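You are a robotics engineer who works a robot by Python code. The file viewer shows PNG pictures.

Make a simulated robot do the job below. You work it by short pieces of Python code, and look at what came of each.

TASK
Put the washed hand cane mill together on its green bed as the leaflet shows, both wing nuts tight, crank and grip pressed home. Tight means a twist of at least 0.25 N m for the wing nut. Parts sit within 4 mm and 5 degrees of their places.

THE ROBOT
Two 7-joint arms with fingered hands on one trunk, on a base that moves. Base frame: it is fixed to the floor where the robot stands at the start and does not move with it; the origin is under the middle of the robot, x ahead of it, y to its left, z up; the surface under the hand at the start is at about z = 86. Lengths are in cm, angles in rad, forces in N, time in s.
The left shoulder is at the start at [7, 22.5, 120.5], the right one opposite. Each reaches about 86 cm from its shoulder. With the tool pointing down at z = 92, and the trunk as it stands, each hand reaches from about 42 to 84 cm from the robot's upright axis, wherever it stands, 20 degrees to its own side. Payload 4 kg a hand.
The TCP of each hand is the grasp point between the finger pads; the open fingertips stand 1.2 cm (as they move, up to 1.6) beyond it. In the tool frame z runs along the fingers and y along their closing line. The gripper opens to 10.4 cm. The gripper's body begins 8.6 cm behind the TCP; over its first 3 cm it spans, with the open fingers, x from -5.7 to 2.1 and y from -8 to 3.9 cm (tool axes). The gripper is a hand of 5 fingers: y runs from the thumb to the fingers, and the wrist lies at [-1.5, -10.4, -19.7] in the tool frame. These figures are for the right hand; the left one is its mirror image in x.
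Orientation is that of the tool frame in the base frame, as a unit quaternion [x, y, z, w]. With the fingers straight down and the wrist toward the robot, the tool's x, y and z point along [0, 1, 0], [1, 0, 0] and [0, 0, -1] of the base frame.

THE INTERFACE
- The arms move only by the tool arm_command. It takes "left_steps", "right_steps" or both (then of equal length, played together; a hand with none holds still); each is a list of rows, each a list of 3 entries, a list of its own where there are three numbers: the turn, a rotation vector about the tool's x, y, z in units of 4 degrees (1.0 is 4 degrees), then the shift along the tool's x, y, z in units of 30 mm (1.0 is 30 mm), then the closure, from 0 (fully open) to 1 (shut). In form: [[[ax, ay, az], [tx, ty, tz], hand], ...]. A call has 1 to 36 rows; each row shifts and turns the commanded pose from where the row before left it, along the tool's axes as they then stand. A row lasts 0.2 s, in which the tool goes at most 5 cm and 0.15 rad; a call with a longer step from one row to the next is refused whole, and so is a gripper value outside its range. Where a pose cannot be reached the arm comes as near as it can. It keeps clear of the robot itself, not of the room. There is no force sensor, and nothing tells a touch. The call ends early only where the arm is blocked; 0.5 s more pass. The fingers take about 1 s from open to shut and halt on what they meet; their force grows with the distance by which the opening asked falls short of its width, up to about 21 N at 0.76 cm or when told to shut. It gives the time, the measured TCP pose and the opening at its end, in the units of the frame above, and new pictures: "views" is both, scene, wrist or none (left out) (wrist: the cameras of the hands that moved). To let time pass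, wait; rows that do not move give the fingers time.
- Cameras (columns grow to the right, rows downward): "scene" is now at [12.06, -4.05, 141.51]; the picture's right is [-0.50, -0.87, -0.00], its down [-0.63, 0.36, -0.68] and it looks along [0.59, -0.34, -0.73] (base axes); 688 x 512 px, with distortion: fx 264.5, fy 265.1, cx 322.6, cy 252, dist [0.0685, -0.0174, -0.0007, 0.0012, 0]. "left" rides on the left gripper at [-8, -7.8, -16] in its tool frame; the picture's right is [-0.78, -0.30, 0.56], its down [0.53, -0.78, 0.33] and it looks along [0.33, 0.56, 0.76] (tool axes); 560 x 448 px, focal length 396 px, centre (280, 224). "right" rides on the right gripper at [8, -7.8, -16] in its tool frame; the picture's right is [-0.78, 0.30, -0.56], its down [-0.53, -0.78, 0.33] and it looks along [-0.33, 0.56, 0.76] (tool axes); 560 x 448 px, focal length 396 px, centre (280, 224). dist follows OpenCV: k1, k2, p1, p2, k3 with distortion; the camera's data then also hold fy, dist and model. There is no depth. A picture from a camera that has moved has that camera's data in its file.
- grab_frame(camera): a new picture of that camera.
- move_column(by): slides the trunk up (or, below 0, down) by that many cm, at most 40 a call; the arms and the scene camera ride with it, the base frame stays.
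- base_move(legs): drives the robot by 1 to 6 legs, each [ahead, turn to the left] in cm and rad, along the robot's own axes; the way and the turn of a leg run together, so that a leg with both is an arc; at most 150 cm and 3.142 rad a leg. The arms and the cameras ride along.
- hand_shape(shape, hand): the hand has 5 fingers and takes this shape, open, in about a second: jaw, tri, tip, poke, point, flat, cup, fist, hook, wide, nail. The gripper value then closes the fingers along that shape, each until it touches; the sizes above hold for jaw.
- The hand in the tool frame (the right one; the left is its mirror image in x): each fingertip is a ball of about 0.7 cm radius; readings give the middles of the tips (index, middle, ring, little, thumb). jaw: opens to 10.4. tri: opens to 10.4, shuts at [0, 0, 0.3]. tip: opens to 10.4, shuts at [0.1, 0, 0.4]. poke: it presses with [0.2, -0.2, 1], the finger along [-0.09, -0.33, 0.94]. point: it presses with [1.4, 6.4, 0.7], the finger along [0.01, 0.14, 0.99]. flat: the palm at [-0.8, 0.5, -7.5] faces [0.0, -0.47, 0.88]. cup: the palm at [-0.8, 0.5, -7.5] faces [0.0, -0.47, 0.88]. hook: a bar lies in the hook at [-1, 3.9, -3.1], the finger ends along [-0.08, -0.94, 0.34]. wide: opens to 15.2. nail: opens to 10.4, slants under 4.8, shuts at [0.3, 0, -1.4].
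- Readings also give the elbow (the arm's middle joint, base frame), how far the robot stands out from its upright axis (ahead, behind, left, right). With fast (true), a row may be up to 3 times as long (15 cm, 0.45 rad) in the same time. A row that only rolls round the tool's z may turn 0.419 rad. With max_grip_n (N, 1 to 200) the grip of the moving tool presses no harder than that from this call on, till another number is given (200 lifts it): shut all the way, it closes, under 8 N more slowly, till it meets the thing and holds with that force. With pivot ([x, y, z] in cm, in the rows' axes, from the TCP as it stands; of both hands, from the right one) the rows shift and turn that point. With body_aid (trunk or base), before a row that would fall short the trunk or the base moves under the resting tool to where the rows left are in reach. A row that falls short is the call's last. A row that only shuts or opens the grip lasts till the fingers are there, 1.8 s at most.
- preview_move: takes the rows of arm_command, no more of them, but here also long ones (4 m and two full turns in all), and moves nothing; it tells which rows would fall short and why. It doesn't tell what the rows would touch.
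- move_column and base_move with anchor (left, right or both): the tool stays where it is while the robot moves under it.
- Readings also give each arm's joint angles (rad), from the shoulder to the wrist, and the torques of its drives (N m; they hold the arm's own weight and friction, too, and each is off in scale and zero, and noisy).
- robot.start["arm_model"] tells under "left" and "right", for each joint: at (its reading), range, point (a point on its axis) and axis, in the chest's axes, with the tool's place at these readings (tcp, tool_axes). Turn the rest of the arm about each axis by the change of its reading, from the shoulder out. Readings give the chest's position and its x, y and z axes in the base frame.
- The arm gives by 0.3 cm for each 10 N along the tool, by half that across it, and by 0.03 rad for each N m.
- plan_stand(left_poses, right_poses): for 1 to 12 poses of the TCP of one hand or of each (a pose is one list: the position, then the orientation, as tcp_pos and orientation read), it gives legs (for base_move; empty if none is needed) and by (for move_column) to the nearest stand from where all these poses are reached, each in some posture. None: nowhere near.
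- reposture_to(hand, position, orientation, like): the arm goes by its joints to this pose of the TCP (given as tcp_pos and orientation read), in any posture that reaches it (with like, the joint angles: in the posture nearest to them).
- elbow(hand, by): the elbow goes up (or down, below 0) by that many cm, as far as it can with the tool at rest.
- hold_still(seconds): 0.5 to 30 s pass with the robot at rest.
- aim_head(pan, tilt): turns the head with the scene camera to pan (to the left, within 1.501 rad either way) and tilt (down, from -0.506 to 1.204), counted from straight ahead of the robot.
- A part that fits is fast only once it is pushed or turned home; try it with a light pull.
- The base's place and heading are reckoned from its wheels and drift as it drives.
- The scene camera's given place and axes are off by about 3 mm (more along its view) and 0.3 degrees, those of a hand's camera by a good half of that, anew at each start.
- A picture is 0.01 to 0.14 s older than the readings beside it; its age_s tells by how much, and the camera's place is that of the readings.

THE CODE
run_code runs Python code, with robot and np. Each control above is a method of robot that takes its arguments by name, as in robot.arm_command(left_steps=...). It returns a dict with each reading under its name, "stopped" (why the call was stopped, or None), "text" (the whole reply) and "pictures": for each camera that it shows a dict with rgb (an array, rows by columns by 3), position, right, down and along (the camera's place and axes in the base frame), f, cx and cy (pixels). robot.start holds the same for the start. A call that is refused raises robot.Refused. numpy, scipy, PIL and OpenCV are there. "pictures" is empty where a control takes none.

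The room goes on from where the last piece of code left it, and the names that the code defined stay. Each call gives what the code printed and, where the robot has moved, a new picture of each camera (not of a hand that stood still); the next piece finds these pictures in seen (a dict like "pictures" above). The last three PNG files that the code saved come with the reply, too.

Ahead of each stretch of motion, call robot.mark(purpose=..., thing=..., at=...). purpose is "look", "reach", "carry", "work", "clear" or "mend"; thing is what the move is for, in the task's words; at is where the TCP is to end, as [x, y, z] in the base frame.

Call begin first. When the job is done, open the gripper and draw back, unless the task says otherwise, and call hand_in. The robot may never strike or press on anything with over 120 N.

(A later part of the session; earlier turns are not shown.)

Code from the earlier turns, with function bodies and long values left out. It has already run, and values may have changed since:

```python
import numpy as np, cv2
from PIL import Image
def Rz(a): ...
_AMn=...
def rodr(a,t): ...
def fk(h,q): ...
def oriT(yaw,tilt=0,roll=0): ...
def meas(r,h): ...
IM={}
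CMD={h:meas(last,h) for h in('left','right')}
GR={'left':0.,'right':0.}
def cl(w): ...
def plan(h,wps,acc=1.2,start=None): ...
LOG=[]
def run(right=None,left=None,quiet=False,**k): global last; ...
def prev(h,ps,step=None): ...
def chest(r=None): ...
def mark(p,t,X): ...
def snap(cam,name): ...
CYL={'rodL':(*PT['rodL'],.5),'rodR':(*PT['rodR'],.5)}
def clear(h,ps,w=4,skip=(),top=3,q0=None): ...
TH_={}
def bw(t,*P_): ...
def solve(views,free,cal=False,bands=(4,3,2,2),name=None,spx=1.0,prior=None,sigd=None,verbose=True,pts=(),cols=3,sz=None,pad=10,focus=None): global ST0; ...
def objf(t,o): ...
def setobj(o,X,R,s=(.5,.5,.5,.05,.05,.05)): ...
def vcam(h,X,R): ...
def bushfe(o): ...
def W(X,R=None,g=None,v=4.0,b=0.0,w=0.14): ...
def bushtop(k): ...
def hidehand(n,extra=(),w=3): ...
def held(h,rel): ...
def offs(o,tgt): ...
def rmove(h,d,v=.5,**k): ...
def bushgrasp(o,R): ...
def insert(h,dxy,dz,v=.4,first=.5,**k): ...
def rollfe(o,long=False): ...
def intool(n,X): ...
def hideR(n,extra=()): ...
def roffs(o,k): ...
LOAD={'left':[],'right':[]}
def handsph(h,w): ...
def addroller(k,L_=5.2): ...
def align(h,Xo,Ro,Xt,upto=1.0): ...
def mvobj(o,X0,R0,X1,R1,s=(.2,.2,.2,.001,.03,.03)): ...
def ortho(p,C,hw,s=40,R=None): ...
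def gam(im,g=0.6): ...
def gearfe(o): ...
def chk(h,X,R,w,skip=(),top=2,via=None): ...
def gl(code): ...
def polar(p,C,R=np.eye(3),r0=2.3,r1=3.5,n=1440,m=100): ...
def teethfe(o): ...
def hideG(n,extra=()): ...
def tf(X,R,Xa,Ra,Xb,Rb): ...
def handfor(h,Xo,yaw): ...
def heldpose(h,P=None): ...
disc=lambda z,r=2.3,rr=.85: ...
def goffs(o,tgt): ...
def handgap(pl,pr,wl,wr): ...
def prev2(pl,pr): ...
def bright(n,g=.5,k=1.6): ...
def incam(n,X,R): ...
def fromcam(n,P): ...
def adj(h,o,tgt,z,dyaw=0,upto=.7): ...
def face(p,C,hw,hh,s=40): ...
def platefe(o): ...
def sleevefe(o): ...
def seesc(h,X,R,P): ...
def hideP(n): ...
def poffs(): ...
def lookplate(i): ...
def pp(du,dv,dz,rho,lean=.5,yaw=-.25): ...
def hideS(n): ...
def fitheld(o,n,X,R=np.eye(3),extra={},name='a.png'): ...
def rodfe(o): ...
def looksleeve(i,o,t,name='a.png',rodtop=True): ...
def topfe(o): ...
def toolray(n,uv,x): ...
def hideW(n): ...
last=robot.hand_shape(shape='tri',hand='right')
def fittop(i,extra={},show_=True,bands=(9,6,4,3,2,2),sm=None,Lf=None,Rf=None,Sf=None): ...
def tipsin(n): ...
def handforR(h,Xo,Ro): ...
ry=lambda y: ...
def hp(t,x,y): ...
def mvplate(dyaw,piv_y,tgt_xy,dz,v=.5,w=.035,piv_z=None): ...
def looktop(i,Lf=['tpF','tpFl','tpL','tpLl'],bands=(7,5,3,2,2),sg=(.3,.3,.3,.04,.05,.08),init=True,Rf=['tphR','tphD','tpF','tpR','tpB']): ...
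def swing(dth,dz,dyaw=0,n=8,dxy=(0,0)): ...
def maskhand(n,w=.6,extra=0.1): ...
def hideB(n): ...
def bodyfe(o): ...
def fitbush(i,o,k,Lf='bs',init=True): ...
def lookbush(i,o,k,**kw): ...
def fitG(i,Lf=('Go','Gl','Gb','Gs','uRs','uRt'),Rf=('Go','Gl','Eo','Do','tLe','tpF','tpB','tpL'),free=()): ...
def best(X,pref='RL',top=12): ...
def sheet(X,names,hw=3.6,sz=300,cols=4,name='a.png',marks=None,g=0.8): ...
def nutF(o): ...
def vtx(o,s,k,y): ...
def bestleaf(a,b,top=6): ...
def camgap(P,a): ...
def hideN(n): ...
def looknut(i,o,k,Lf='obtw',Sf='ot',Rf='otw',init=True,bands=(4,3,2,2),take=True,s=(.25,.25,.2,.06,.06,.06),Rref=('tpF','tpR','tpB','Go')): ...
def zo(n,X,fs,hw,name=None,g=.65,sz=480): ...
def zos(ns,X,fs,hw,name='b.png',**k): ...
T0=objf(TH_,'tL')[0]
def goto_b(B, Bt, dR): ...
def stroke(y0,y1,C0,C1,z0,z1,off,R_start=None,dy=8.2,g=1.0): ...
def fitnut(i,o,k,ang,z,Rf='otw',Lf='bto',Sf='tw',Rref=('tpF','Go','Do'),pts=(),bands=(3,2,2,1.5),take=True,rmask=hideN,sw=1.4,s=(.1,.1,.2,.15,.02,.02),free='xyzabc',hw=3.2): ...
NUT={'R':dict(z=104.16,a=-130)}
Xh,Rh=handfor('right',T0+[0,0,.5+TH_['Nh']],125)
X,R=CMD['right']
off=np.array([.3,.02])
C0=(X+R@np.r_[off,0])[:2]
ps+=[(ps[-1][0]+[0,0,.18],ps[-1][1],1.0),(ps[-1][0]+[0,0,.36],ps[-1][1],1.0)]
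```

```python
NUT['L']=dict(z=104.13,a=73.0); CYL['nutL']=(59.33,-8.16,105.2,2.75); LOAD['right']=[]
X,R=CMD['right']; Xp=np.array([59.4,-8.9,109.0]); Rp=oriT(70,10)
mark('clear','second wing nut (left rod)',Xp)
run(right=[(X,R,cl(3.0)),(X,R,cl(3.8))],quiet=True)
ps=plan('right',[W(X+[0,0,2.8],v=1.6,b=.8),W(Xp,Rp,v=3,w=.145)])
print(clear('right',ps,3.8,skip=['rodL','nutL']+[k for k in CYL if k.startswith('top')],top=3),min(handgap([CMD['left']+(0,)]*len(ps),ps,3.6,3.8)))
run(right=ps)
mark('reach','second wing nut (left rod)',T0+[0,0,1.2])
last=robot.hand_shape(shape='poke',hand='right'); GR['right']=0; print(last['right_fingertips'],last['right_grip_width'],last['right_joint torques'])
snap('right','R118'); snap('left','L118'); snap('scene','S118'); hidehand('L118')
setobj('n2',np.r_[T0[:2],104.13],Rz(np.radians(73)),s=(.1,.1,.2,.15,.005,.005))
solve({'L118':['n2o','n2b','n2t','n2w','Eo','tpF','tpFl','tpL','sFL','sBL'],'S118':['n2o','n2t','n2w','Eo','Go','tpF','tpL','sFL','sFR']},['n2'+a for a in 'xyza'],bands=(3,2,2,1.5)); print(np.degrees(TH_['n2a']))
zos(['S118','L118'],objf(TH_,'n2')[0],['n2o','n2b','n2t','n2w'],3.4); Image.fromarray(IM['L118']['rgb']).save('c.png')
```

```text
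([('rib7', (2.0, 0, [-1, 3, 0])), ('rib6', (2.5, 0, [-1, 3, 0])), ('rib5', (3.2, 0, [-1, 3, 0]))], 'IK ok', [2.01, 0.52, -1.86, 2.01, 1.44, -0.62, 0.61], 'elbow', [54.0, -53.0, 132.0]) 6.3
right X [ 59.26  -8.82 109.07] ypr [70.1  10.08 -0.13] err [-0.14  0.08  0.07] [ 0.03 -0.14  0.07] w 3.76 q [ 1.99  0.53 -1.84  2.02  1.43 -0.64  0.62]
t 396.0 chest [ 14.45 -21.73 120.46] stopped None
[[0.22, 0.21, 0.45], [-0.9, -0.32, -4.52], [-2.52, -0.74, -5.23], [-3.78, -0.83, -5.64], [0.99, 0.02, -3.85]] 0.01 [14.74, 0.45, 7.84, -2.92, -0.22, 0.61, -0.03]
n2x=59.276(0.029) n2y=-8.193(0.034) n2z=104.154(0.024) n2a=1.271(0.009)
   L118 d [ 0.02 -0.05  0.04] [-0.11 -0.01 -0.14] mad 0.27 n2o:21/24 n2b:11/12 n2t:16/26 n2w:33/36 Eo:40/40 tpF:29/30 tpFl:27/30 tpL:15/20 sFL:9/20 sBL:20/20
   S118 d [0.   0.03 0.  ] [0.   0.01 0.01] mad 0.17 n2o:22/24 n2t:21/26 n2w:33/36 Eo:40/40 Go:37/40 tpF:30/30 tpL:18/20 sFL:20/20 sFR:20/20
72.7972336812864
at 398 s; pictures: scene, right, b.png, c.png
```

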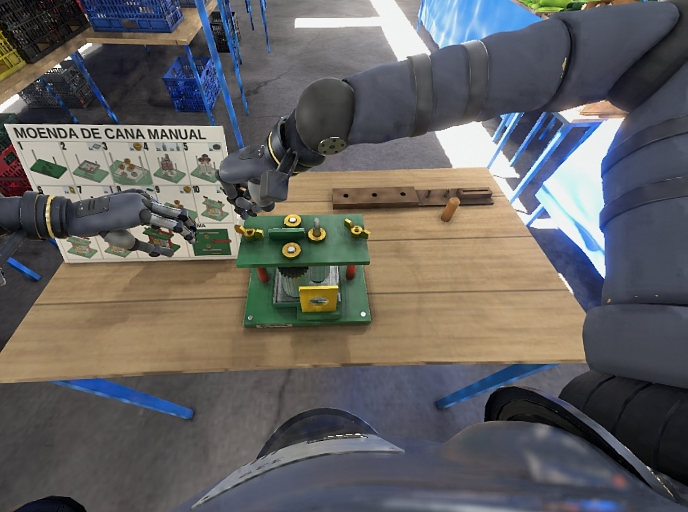

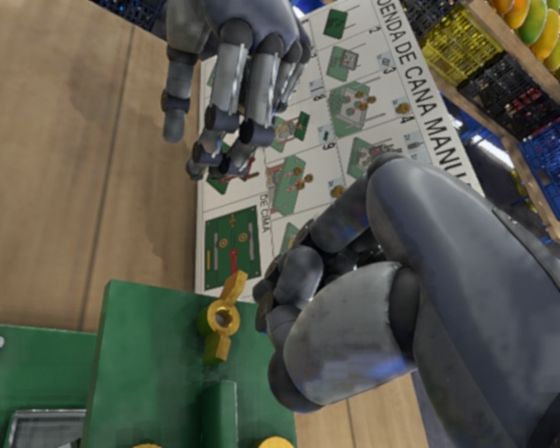

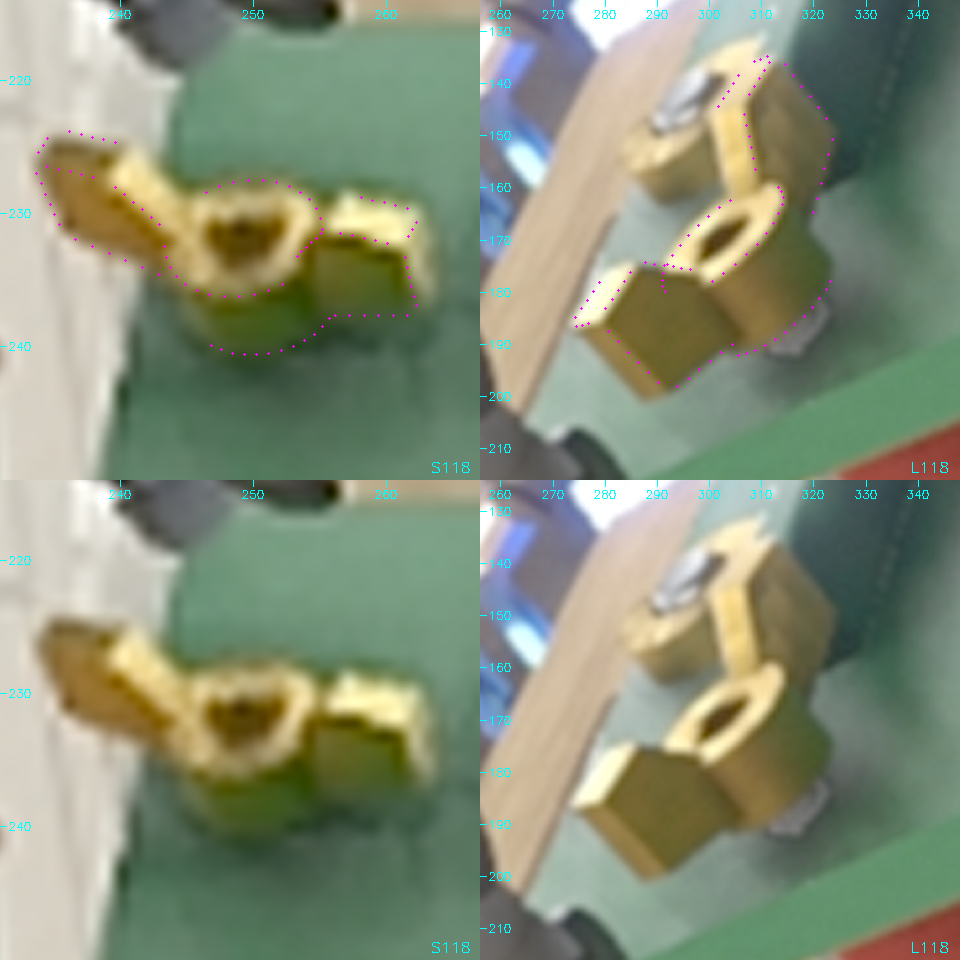

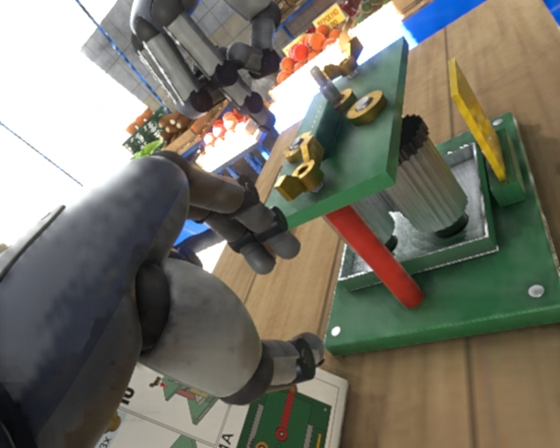

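```python
PT_=np.array([.22,.21,.45]); BIAS=np.array([.18,-.03]); NUT['L'].update(c=np.array([59.31,-8.17]),z=104.15,a=72.8); NUT['R'].update(c=np.array([59.44,-28.1]))
def tipat(k,ang,z,rho=2.35,R=None):
    R=Rp if R is None else R; a=np.radians(ang); return np.r_[NUT[k]['c']+BIAS+rho*np.array([np.cos(a),np.sin(a)]),z]-R@PT_
def circ(k,a0,a1,z0,z1,step=28,rho=2.4,soft=True):
    n=int(np.ceil(abs(a1-a0)/step))+(1 if soft else 0); s=(np.r_[.5,np.ones(n-2),.5] if soft and n>2 else np.ones(n)).cumsum(); s/=s[-1]
    return [(tipat(k,a0+(a1-a0)*t,z0+(z1-z0)*t,rho if t<1 else 2.35),Rp,0.0) for t in s]
def seenut(i,o,k,ang,z,Lf='obtw',Sf='otw',Rf='',hw=3.6,bands=(3,2,2,1.5)):
    L_,S_,R_='L%d'%i,'S%d'%i,'R%d'%i
    if L_ not in IM: snap('scene',S_); snap('right',R_); snap('left',L_); hidehand(L_)
    setobj(o,np.r_[NUT[k]['c'],z],Rz(np.radians(ang)),s=(.03,.03,.2,.25,.005,.005))
    V={L_:[o+a for a in Lf]+['Eo','tpF','tpFl','tpL','sFL','sBL'],S_:[o+a for a in Sf]+['Eo','Go','tpF','tpL','sFL','sFR']}
    solve(V,[o+a for a in 'xyza'],bands=bands); print('top z %.3f wing %.1f'%(TH_[o+'z'],np.degrees(TH_[o+'a'])))
    zos([R_,S_,L_],objf(TH_,o)[0],[o+'o',o+'b',o+'t',o+'w'],hw)
a0=140; zf=104.5
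ps=plan('right',[W(tipat('L',a0,106.6),v=2,b=.8),W(tipat('L',a0,zf),v=1.2)])
mark('work','second wing nut (left rod)',tipat('L',100-360,zf-.15))
ps+=circ('L',a0,100-360,zf,zf-.15); prev('right',ps); print(min(handgap([CMD['left']+(0,)]*len(ps),ps,3.6,1)))
run(right=ps); print(last['right_joint torques'],last['right_fingertips'])
seenut(119,'n2','L',73,104.0)
```

```text
right 20 rows: ['every row is in reach']
3.4
right X [ 58.82  -6.14 104.94] ypr [70.17 10.06  0.23] err [-0.37  0.09  0.18] [0.14 0.19 0.21] w 0.01 q [ 1.92  0.43 -1.89  1.98  1.25 -0.59  0.76]
t 402.1 chest [ 14.55 -21.68 120.29] stopped None
[15.42, 1.61, 7.81, -2.91, -0.57, 0.39, 0.01] [[0.28, -0.21, 0.24], [-0.94, -0.33, -4.69], [-2.49, -0.63, -5.5], [-3.71, -0.92, -6.15], [0.62, -0.48, -4.11]]
n2x=59.287(0.021) n2y=-8.176(0.023) n2z=104.012(0.021) n2a=1.402(0.008)
   L119 d [ 0.02 -0.04  0.03] [-0.12 -0.   -0.14] mad 0.27 n2o:16/24 n2b:12/12 n2t:15/26 n2w:30/36 Eo:40/40 tpF:29/30 tpFl:23/30 tpL:14/20 sFL:7/20 sBL:20/20
   S119 d [0.   0.03 0.02] [ 0.01 -0.01 -0.02] mad 0.16 n2o:15/24 n2t:19/26 n2w:22/36 Eo:40/40 Go:35/40 tpF:28/30 tpL:17/20 sFL:20/20 sFR:20/20
top z 104.012 wing 80.3
at 402 s; pictures: scene, right, b.png
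```

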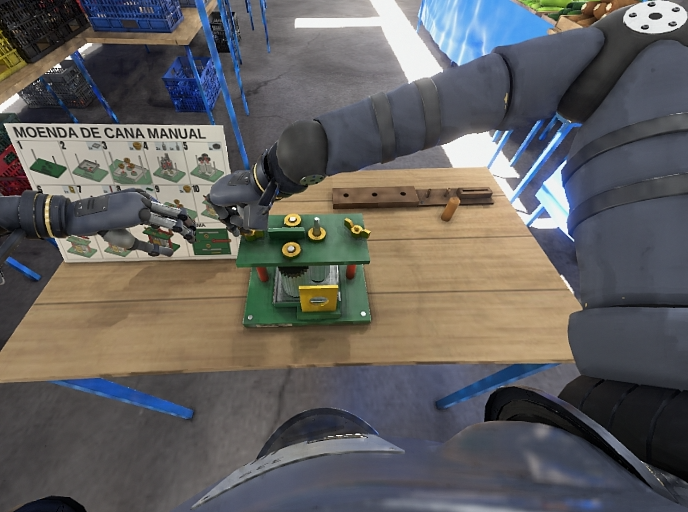

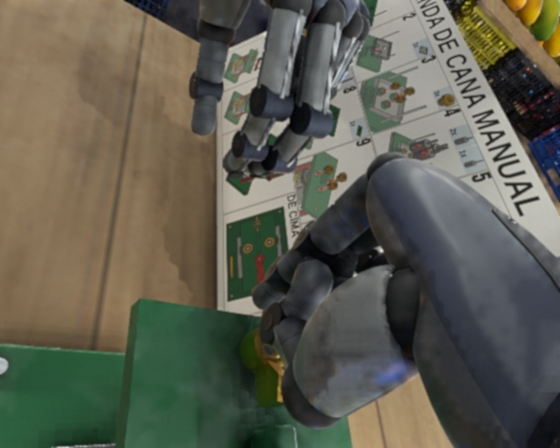

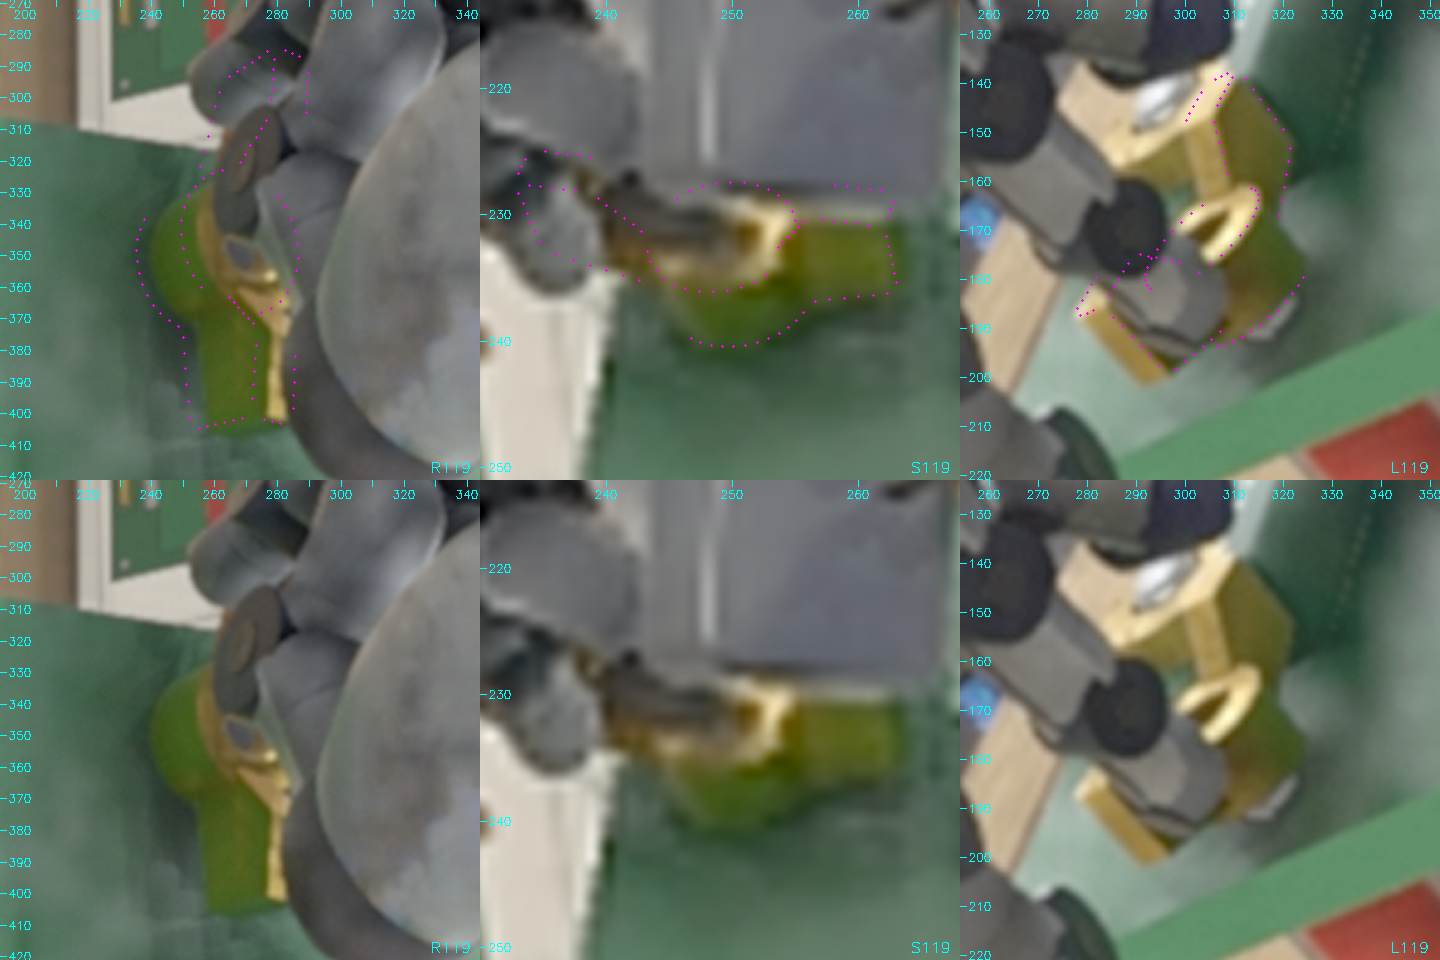

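```python
PT_=np.array([.27,-.2,.27]); X,R=CMD['right']; P=X+R@PT_; d=P[:2]-NUT['L']['c']-BIAS; a=np.degrees(np.arctan2(d[1],d[0])); print(a,np.linalg.norm(d),P[2])
ps=circ('L',a,100-810,104.25,103.85,step=30); print(len(ps),min(handgap([CMD['left']+(0,)]*len(ps),ps,3.6,1)))
mark('work','second wing nut (left rod)',ps[-1][0])
run(right=ps); print(last['right_joint torques'],last['right_fingertips'])
seenut(120,'n2','L',80-90,103.68)
```

```text
107.43629271357432 2.0152039429186193 104.45606964269875
29 3.1
right X [ 61.84  -7.58 104.22] ypr [70.17 10.06  0.23] err [-0.27  0.17  0.07] [0.14 0.19 0.21] w 0.01 q [ 1.9   0.47 -1.92  1.92  1.34 -0.55  0.61]
t 408.7 chest [ 14.59 -21.7  120.64] stopped None
[15.91, 0.56, 7.4, -2.43, -0.27, 0.33, -0.02] [[0.18, 0.42, 0.42], [-0.94, -0.33, -4.69], [-2.49, -0.63, -5.5], [-3.71, -0.92, -6.15], [0.6, -0.34, -4.06]]
n2x=59.296(0.022) n2y=-8.199(0.023) n2z=103.700(0.021) n2a=-0.215(0.014)
   L120 d [ 0.   -0.03  0.01] [-0.12 -0.03 -0.12] mad 0.26 n2o:19/24 n2b:12/12 n2t:10/26 n2w:11/36 Eo:40/40 tpF:29/30 tpFl:25/30 tpL:11/20 sFL:8/20 sBL:20/20
   S120 d [-0.    0.04  0.  ] [0.02 0.01 0.03] mad 0.17 n2o:12/24 n2t:11/26 n2w:17/36 Eo:40/40 Go:36/40 tpF:30/30 tpL:16/20 sFL:19/20 sFR:20/20
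top z 103.700 wing -12.3
at 409 s; pictures: scene, right, b.png
```

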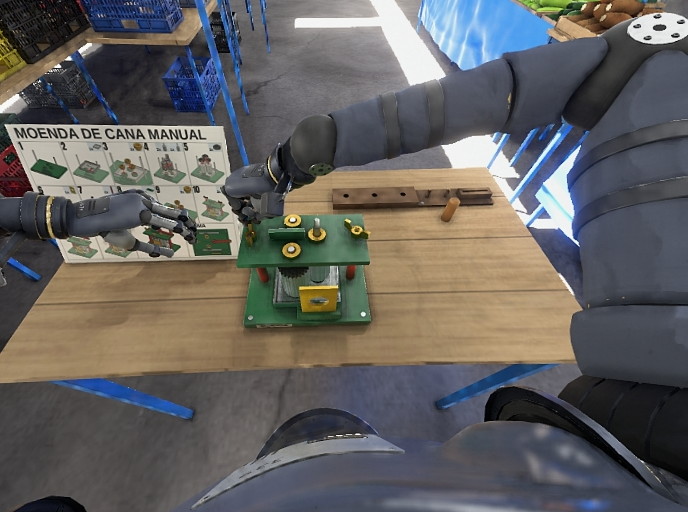

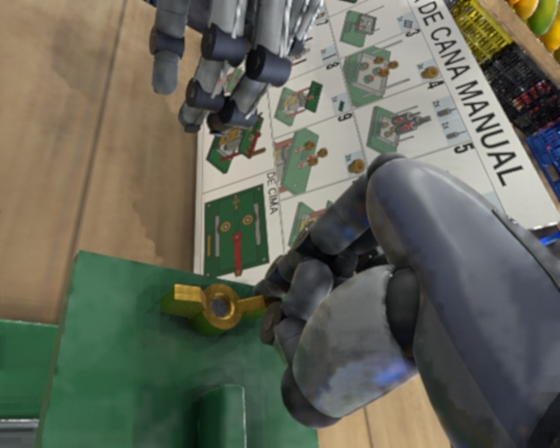

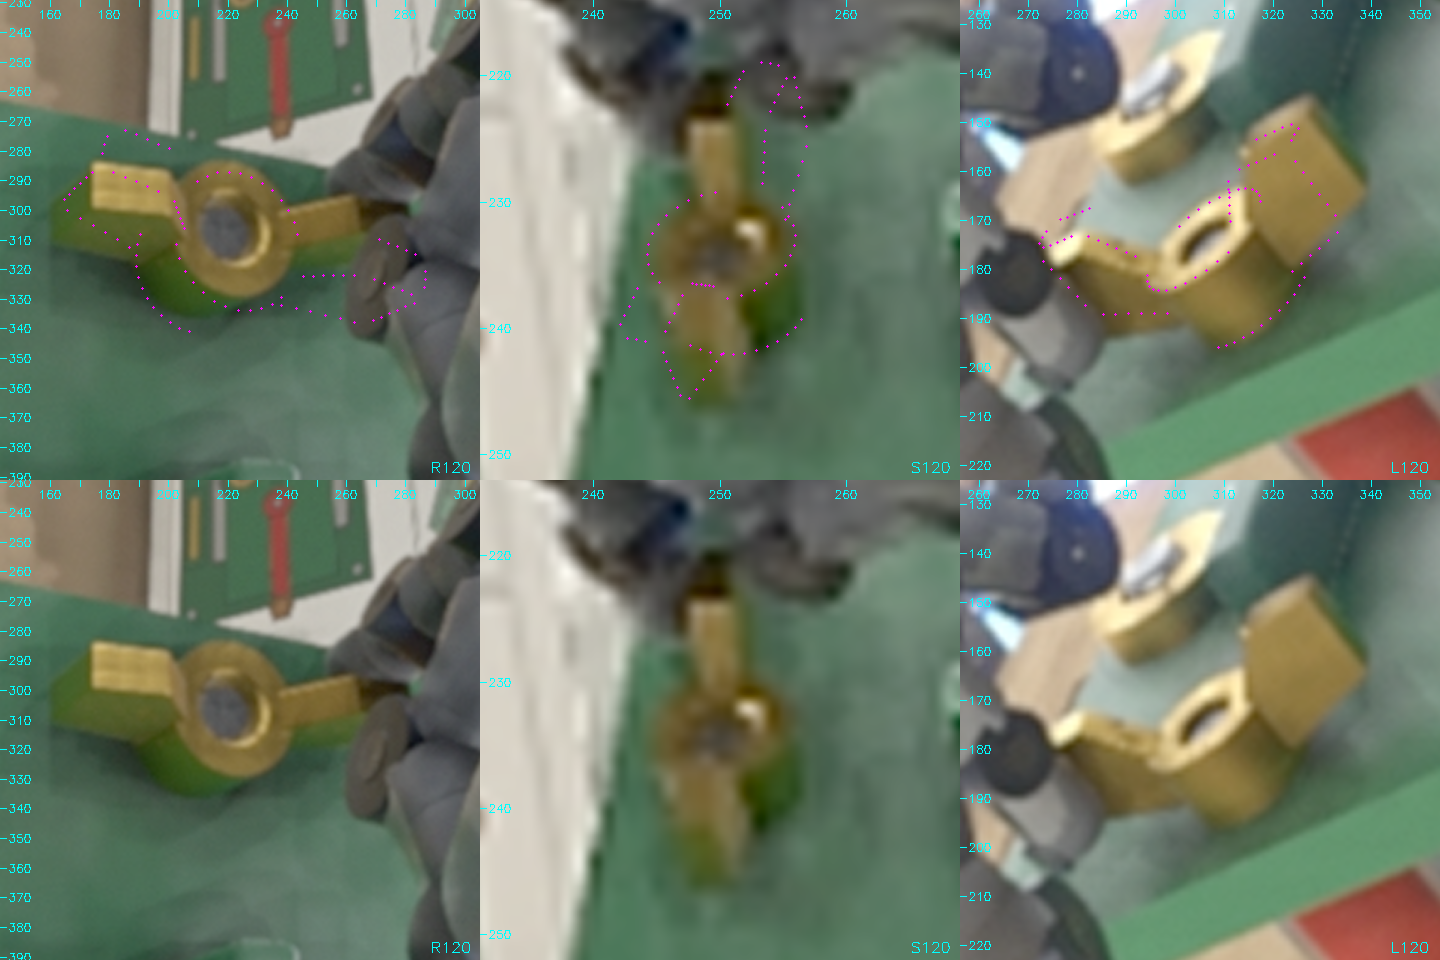

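```python
print(robot.start['arm_model']['right'].keys() if isinstance(robot.start['arm_model']['right'],dict) else robot.start['arm_model']['right'][:1]); print(len(LOG))
seenut(120,'n2','L',8,103.68)
```

```text
dict_keys(['at', 'range', 'point', 'axis', 'slides', 'tcp', 'tool_axes'])
161
n2x=59.277(0.021) n2y=-8.169(0.022) n2z=103.677(0.020) n2a=0.084(0.010)
   L120 d [ 0.   -0.03  0.02] [-0.11 -0.03 -0.12] mad 0.25 n2o:20/24 n2b:11/12 n2t:18/26 n2w:29/36 Eo:40/40 tpF:29/30 tpFl:25/30 tpL:11/20 sFL:8/20 sBL:20/20
   S120 d [0.01 0.04 0.02] [ 0.01 -0.01 -0.03] mad 0.17 n2o:10/24 n2t:18/26 n2w:25/36 Eo:40/40 Go:36/40 tpF:30/30 tpL:15/20 sFL:20/20 sFR:20/20
top z 103.677 wing 4.8
at 409 s; pictures: b.png
```

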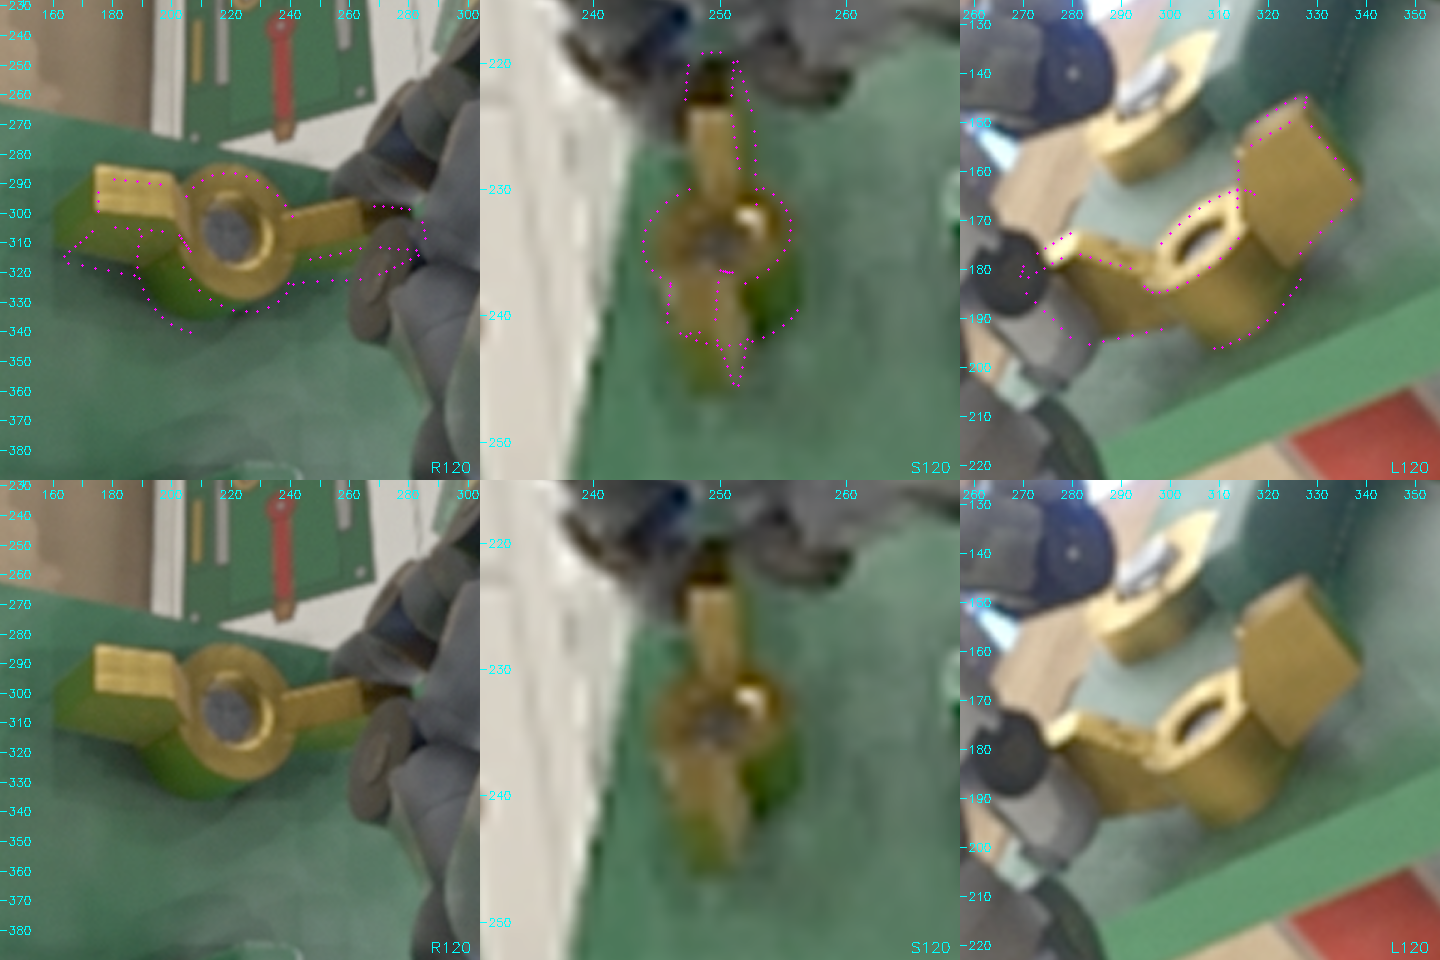

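```python
def links(h,q):
    m=_AMn[h]; R=np.eye(3); out=[]; axs=[]
    for i in range(7):
        axs.append(R@m['a'][i]); R=R@rodr(m['a'][i],q[i]-m['at'][i]); out.append(R)
    return out,axs
def gfeat(h,q,j):
    Rs,axs=links(h,q); w=np.cross([0,0,1.],axs[j])
    return np.r_[np.concatenate([Rs[i].T@w for i in range(j,7)]),1]
def gfit(h):
    D={}
    for r in LOG:
        q=tuple(r[h+'_joint angles']); D.setdefault(tuple(np.round(q,2)),(np.array(q),np.array(r[h+'_joint torques'])))
    Q=[d[0] for d in D.values()]; Tq=np.array([d[1] for d in D.values()]); M=[]; S=[]
    for j in range(7):
        A=np.array([gfeat(h,q,j) for q in Q]); w=np.ones(len(A)); s=1
        for it in range(30):
            c=np.linalg.solve(A.T@(A*w[:,None])+1e-3*np.eye(A.shape[1]),A.T@(w*Tq[:,j])); r=Tq[:,j]-A@c; s=1.48*np.median(np.abs(r)); w=1/(1+(r/(2*s))**2)
        M.append(c); S.append(s)
    print(h,len(Q),np.round(S,3)); return M,np.array(S)
GM={'right':gfit('right')}
def force(r=None,h='right',P=(0,0,0),ref=None,pr=False):
    """force ON the hand at tool point P, T frame"""
    r=r or last; q=np.array(r[h+'_joint angles']); M,S=GM[h]; d=np.array(r[h+'_joint torques'])-[gfeat(h,q,j)@M[j] for j in range(7)]
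    if ref is not None: d=d-ref
    X,R,pts,axs=fk(h,q); p=X+R@np.array(P,float); J=np.cross(axs,p-pts)/100; Rc=chest(r)[1]
    A=J/S[:,None]; F=-np.linalg.lstsq(A,d/S,rcond=None)[0]
    if pr: print('res',d,'left',d+J@F,'sd',np.sqrt(np.diag(Rc@np.linalg.inv(A.T@A)@Rc.T)))
    return Rc@F
for r in LOG[-24:]: print(r['clock'],meas(r,'right')[0],force(r).round(1))
force(pr=True)
```

```text
right 116 [0.76 0.44 0.52 0.29 0.1  0.14 0.04]
343.5 [ 96.01 -38.22  88.16] [ 0.8  0.1 -1.4]
344.8 [ 96.   -38.24  88.19] [ 0.1 -0.2 -0.1]
348.7 [ 59.43 -20.63 110.05] [ 0.1 -0.2  0.1]
350.6 [ 59.71 -20.65 106.43] [-1.3 -1.4  2. ]
352.2 [ 59.72 -20.75 103.87] [-0.8 -0.7  1.7]
353.8 [ 59.73 -20.76 103.9 ] [-0.  -0.2  1. ]
357.6 [ 77.06 -47.27  87.4 ] [0.1 0.  0.3]
359.1 [ 77.1  -47.33  87.32] [-0.3  0.3  1.4]
360.0 [ 77.14 -47.37  89.73] [ 0.2  0.  -1.1]
363.2 [ 59.41 -28.26 105.62] [ 0.6  0.5 -0.2]
364.3 [ 59.49 -28.13 104.56] [-0.7 -0.5  1.6]
368.0 [ 59.52 -27.89 104.4 ] [-1.1  2.6  0.3]
370.5 [ 59.5  -28.09 104.48] [ 1.9  2.4 -4.2]
372.2 [ 59.52 -27.86 104.61] [-0.6  0.1  2.1]
376.2 [ 96.17 -47.84  87.23] [ 1.2 -0.3  0.3]
378.3 [ 96.14 -47.96  87.38] [ 1.6 -0.7  1. ]
379.4 [ 96.22 -48.01  89.67] [ 1.4 -0.4 -2.1]
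384.9 [ 59.31  -8.2  105.44] [ 0.3 -0.1  1. ]
386.1 [ 59.68  -7.87 104.44] [ 0.2 -1.2  1.6]
390.8 [ 59.28  -8.43 104.44] [ 0.6  0.  -3. ]
392.5 [ 59.09  -8.38 104.75] [-0.4 -0.6  3.2]
396.0 [ 59.26  -8.82 109.07] [ 0.2  0.5 -0.5]
402.1 [ 58.82  -6.14 104.94] [-1.1  1.  -1.1]
408.7 [ 61.84  -7.58 104.22] [-0.2  1.5  0.1]
res [-0.06  0.03  0.19 -0.23  0.02 -0.43 -0.06] left [ 0.01 -0.48  0.65 -0.13  0.05 -0.13 -0.02] sd [0.56 1.14 1.16]
at 409 s; pictures: none, as the robot has not moved
```

```python
def tipstate(k,r=None):
    r=r or last; X,R=meas(r,'right'); tp=np.array(r['right_fingertips'][0]); P=X+R@tp; d=P[:2]-NUT[k]['c']-[.08,0]; F=force(r,P=tp)
    a=np.degrees(np.arctan2(d[1],d[0])); tq=(d[0]*F[1]-d[1]*F[0])/100
    print('tip ang %.0f rho %.2f z %.2f'%(a,np.linalg.norm(d),P[2]),'tip',tp,'F',F.round(1),'Ftool',(R.T@F).round(1),'twist %.2f'%tq); return a,tq,F
tipstate('L'); A_=10
mark('work','second wing nut (left rod)',tipat('L',A_-330,103.75))
run(right=circ('L',A_,A_-210,103.85,103.77,step=30),quiet=True); A_-=210; a,tq,F=tipstate('L')
for it in range(8):
    if np.hypot(*F[:2])>3.5: break
    run(right=circ('L',A_,A_-30,103.77,103.77,step=15,soft=False),quiet=True); A_-=30; print(A_,end=' '); a,tq,F=tipstate('L')
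seenut(121,'n2','L',a-27,103.55)
```

```text
tip ang 24 rho 2.69 z 103.88 tip [0.18 0.42 0.42] F [-0.2  1.5  0.1] Ftool [0.7 1.3 0.1] twist 0.04
tip ang -180 rho 2.72 z 104.17 tip [ 0.44 -0.9  -0.08] F [ 0.2 -4.6  1.1] Ftool [-1.8 -4.  -1.8] twist 0.12
n2x=59.269(0.021) n2y=-8.207(0.024) n2z=103.605(0.021) n2a=2.659(0.008)
   L121 d [0.03 0.05 0.03] [-0.02 -0.03 -0.08] mad 0.33 n2o:17/24 n2b:9/12 n2t:23/26 n2w:25/36 Eo:40/40 tpF:29/30 tpFl:25/30 tpL:14/20 sFL:7/20 sBL:20/20
   S121 d [-0.    0.03  0.01] [0.01 0.   0.02] mad 0.20 n2o:7/24 n2t:4/26 n2w:18/36 Eo:40/40 Go:38/40 tpF:30/30 tpL:11/20 sFL:20/20 sFR:20/20
top z 103.605 wing 152.4
at 411 s; pictures: scene, right, b.png
```

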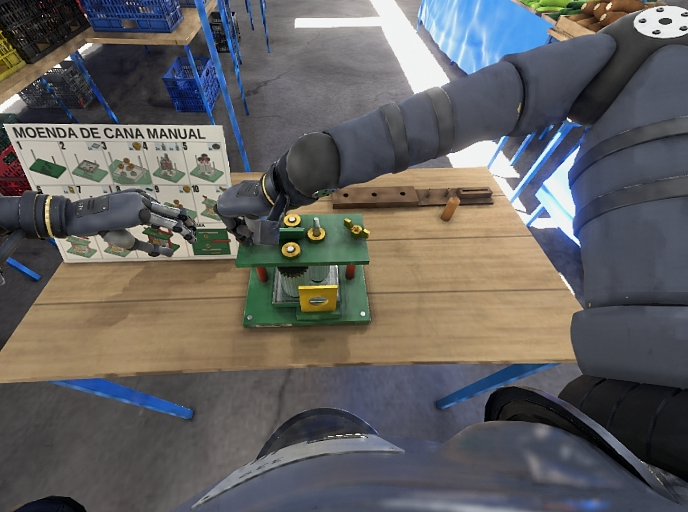

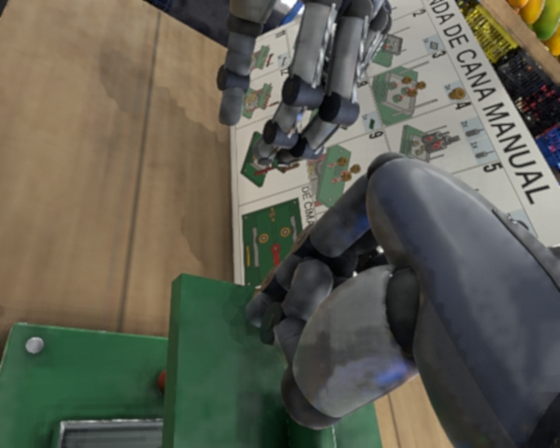

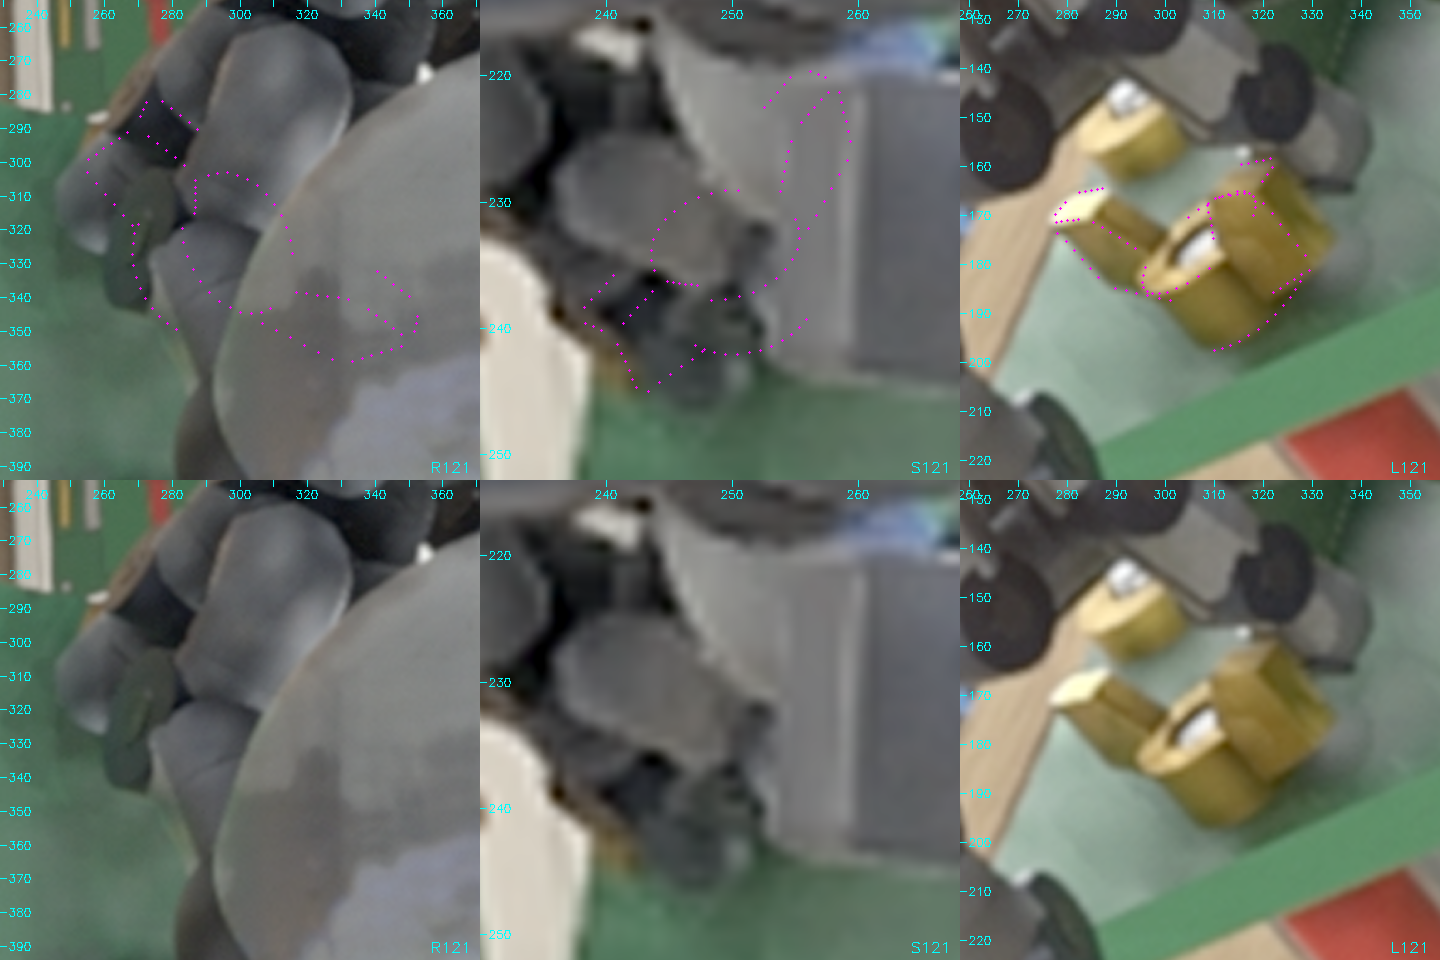

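```python
prevA=tipstate('L')[0]
for it in range(5):
    run(right=circ('L',A_,A_-30,103.6,103.55,step=15,soft=False),quiet=True); A_-=30; print(A_,end=' '); a,tq,F=tipstate('L')
    adv=(prevA-a)%360; prevA=a
    if adv<15 or adv>200 or np.hypot(*F[:2])>7: break
seenut(122,'n2','L',a-25,103.57,Sf='')
```

```text
tip ang -180 rho 2.72 z 104.17 tip [ 0.44 -0.9  -0.08] F [ 0.2 -4.6  1.1] Ftool [-1.8 -4.  -1.8] twist 0.12
-230 tip ang 164 rho 2.50 z 104.09 tip [ 0.47 -1.04 -0.28] F [-3.9 -8.2  5.1] Ftool [ 0.9 -8.  -6.6] twist 0.22
n2x=59.288(0.022) n2y=-8.186(0.026) n2z=103.598(0.024) n2a=2.383(0.006)
   L122 d [-0.02 -0.02  0.03] [-0.06  0.05 -0.09] mad 0.31 n2o:15/24 n2b:10/12 n2t:23/26 n2w:27/36 Eo:40/40 tpF:28/30 tpFl:26/30 tpL:14/20 sFL:7/20 sBL:20/20
   S122 d [-0.    0.03  0.02] [-0.    0.   -0.01] mad 0.14 Eo:40/40 Go:35/40 tpF:28/30 tpL:10/20 sFL:20/20 sFR:20/20
top z 103.598 wing 136.5
at 411 s; pictures: scene, right, b.png
```

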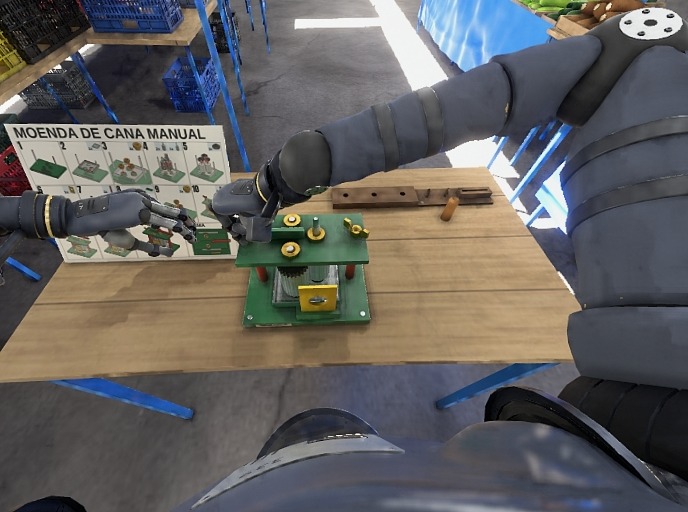

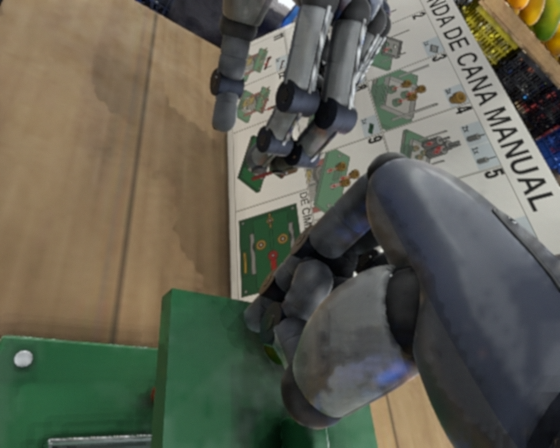

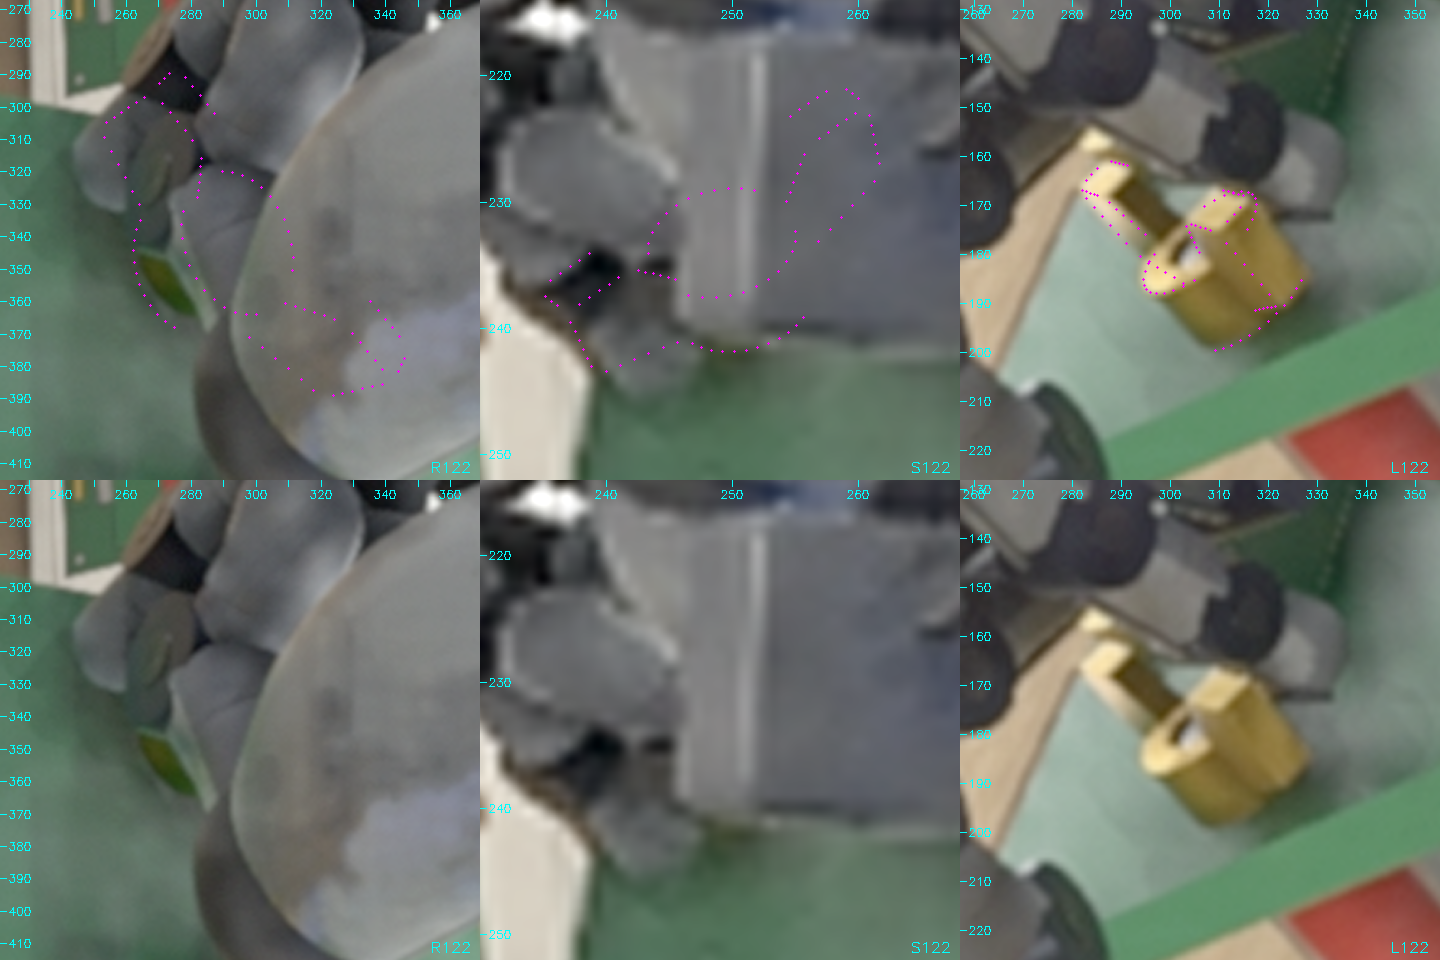

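```python
def twist(k,wing,r=None):
    r=r or last; X,R=meas(r,'right'); tp=np.array(r['right_fingertips'][0]); P=X+R@tp; d=P[:2]-NUT[k]['c']-[.08,0]
    a=np.radians(wing); e=np.array([np.cos(a),np.sin(a)]); n=np.array([-e[1],e[0]]); c=e*min(d@e,2.7)+.33*n
    F=force(r,P=tp); return (c[0]*F[1]-c[1]*F[0])/100
print(twist('L',136.5))
for it in range(3):
    A_-=18; run(right=[(tipat('L',A_+9,103.55,2.5),Rp,0.0),(tipat('L',A_,103.55,2.5),Rp,0.0)],quiet=True); print(A_,end=' '); a,tq,F=tipstate('L'); tw=twist('L',a-27); print('  twist at wing %.2f'%tw)
    if tw>.38 or np.linalg.norm(F)<4 or np.linalg.norm(F)>30: break
seenut(123,'n2','L',a-27,103.59,Sf=''); force(P=last['right_fingertips'][0],pr=True)
```

```text
0.20033420586817627
-248 tip ang 153 rho 2.33 z 104.09 tip [ 0.51 -1.21 -0.21] F [-7.  -9.3  4.3] Ftool [  3.5 -10.2  -6.1] twist 0.27
  twist at wing 0.24
-266 tip ang 145 rho 2.25 z 104.43 tip [ 0.53 -1.3  -0.51] F [-14.1  -8.6   4.1] Ftool [ 10.4 -11.9  -6.3] twist 0.34
  twist at wing 0.33
-284 tip ang 135 rho 2.01 z 104.10 tip [ 0.5  -1.26 -0.31] F [-20.   -5.6   2.6] Ftool [ 17.  -11.3  -4.5] twist 0.36
  twist at wing 0.37
n2x=59.328(0.024) n2y=-8.157(0.027) n2z=103.579(0.026) n2a=1.811(0.011)
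   L123 d [-0.02 -0.03  0.05] [-0.02  0.1  -0.07] mad 0.33 n2o:4/24 n2b:7/12 n2t:12/26 n2w:16/36 Eo:40/40 tpF:29/30 tpFl:27/30 tpL:14/20 sFL:8/20 sBL:20/20
   S123 d [0.   0.02 0.02] [-0.01 -0.01 -0.01] mad 0.14 Eo:40/40 Go:40/40 tpF:30/30 tpL:11/20 sFL:20/20 sFR:20/20
top z 103.579 wing 103.8
res [  1.31   4.78  -0.42 -10.23  -2.35  -1.53  -0.53] left [-1.03 -0.12  0.58 -1.03  0.33 -0.25  0.08] sd [0.5  1.14 1.2 ]
at 414 s; pictures: scene, right, b.png
```

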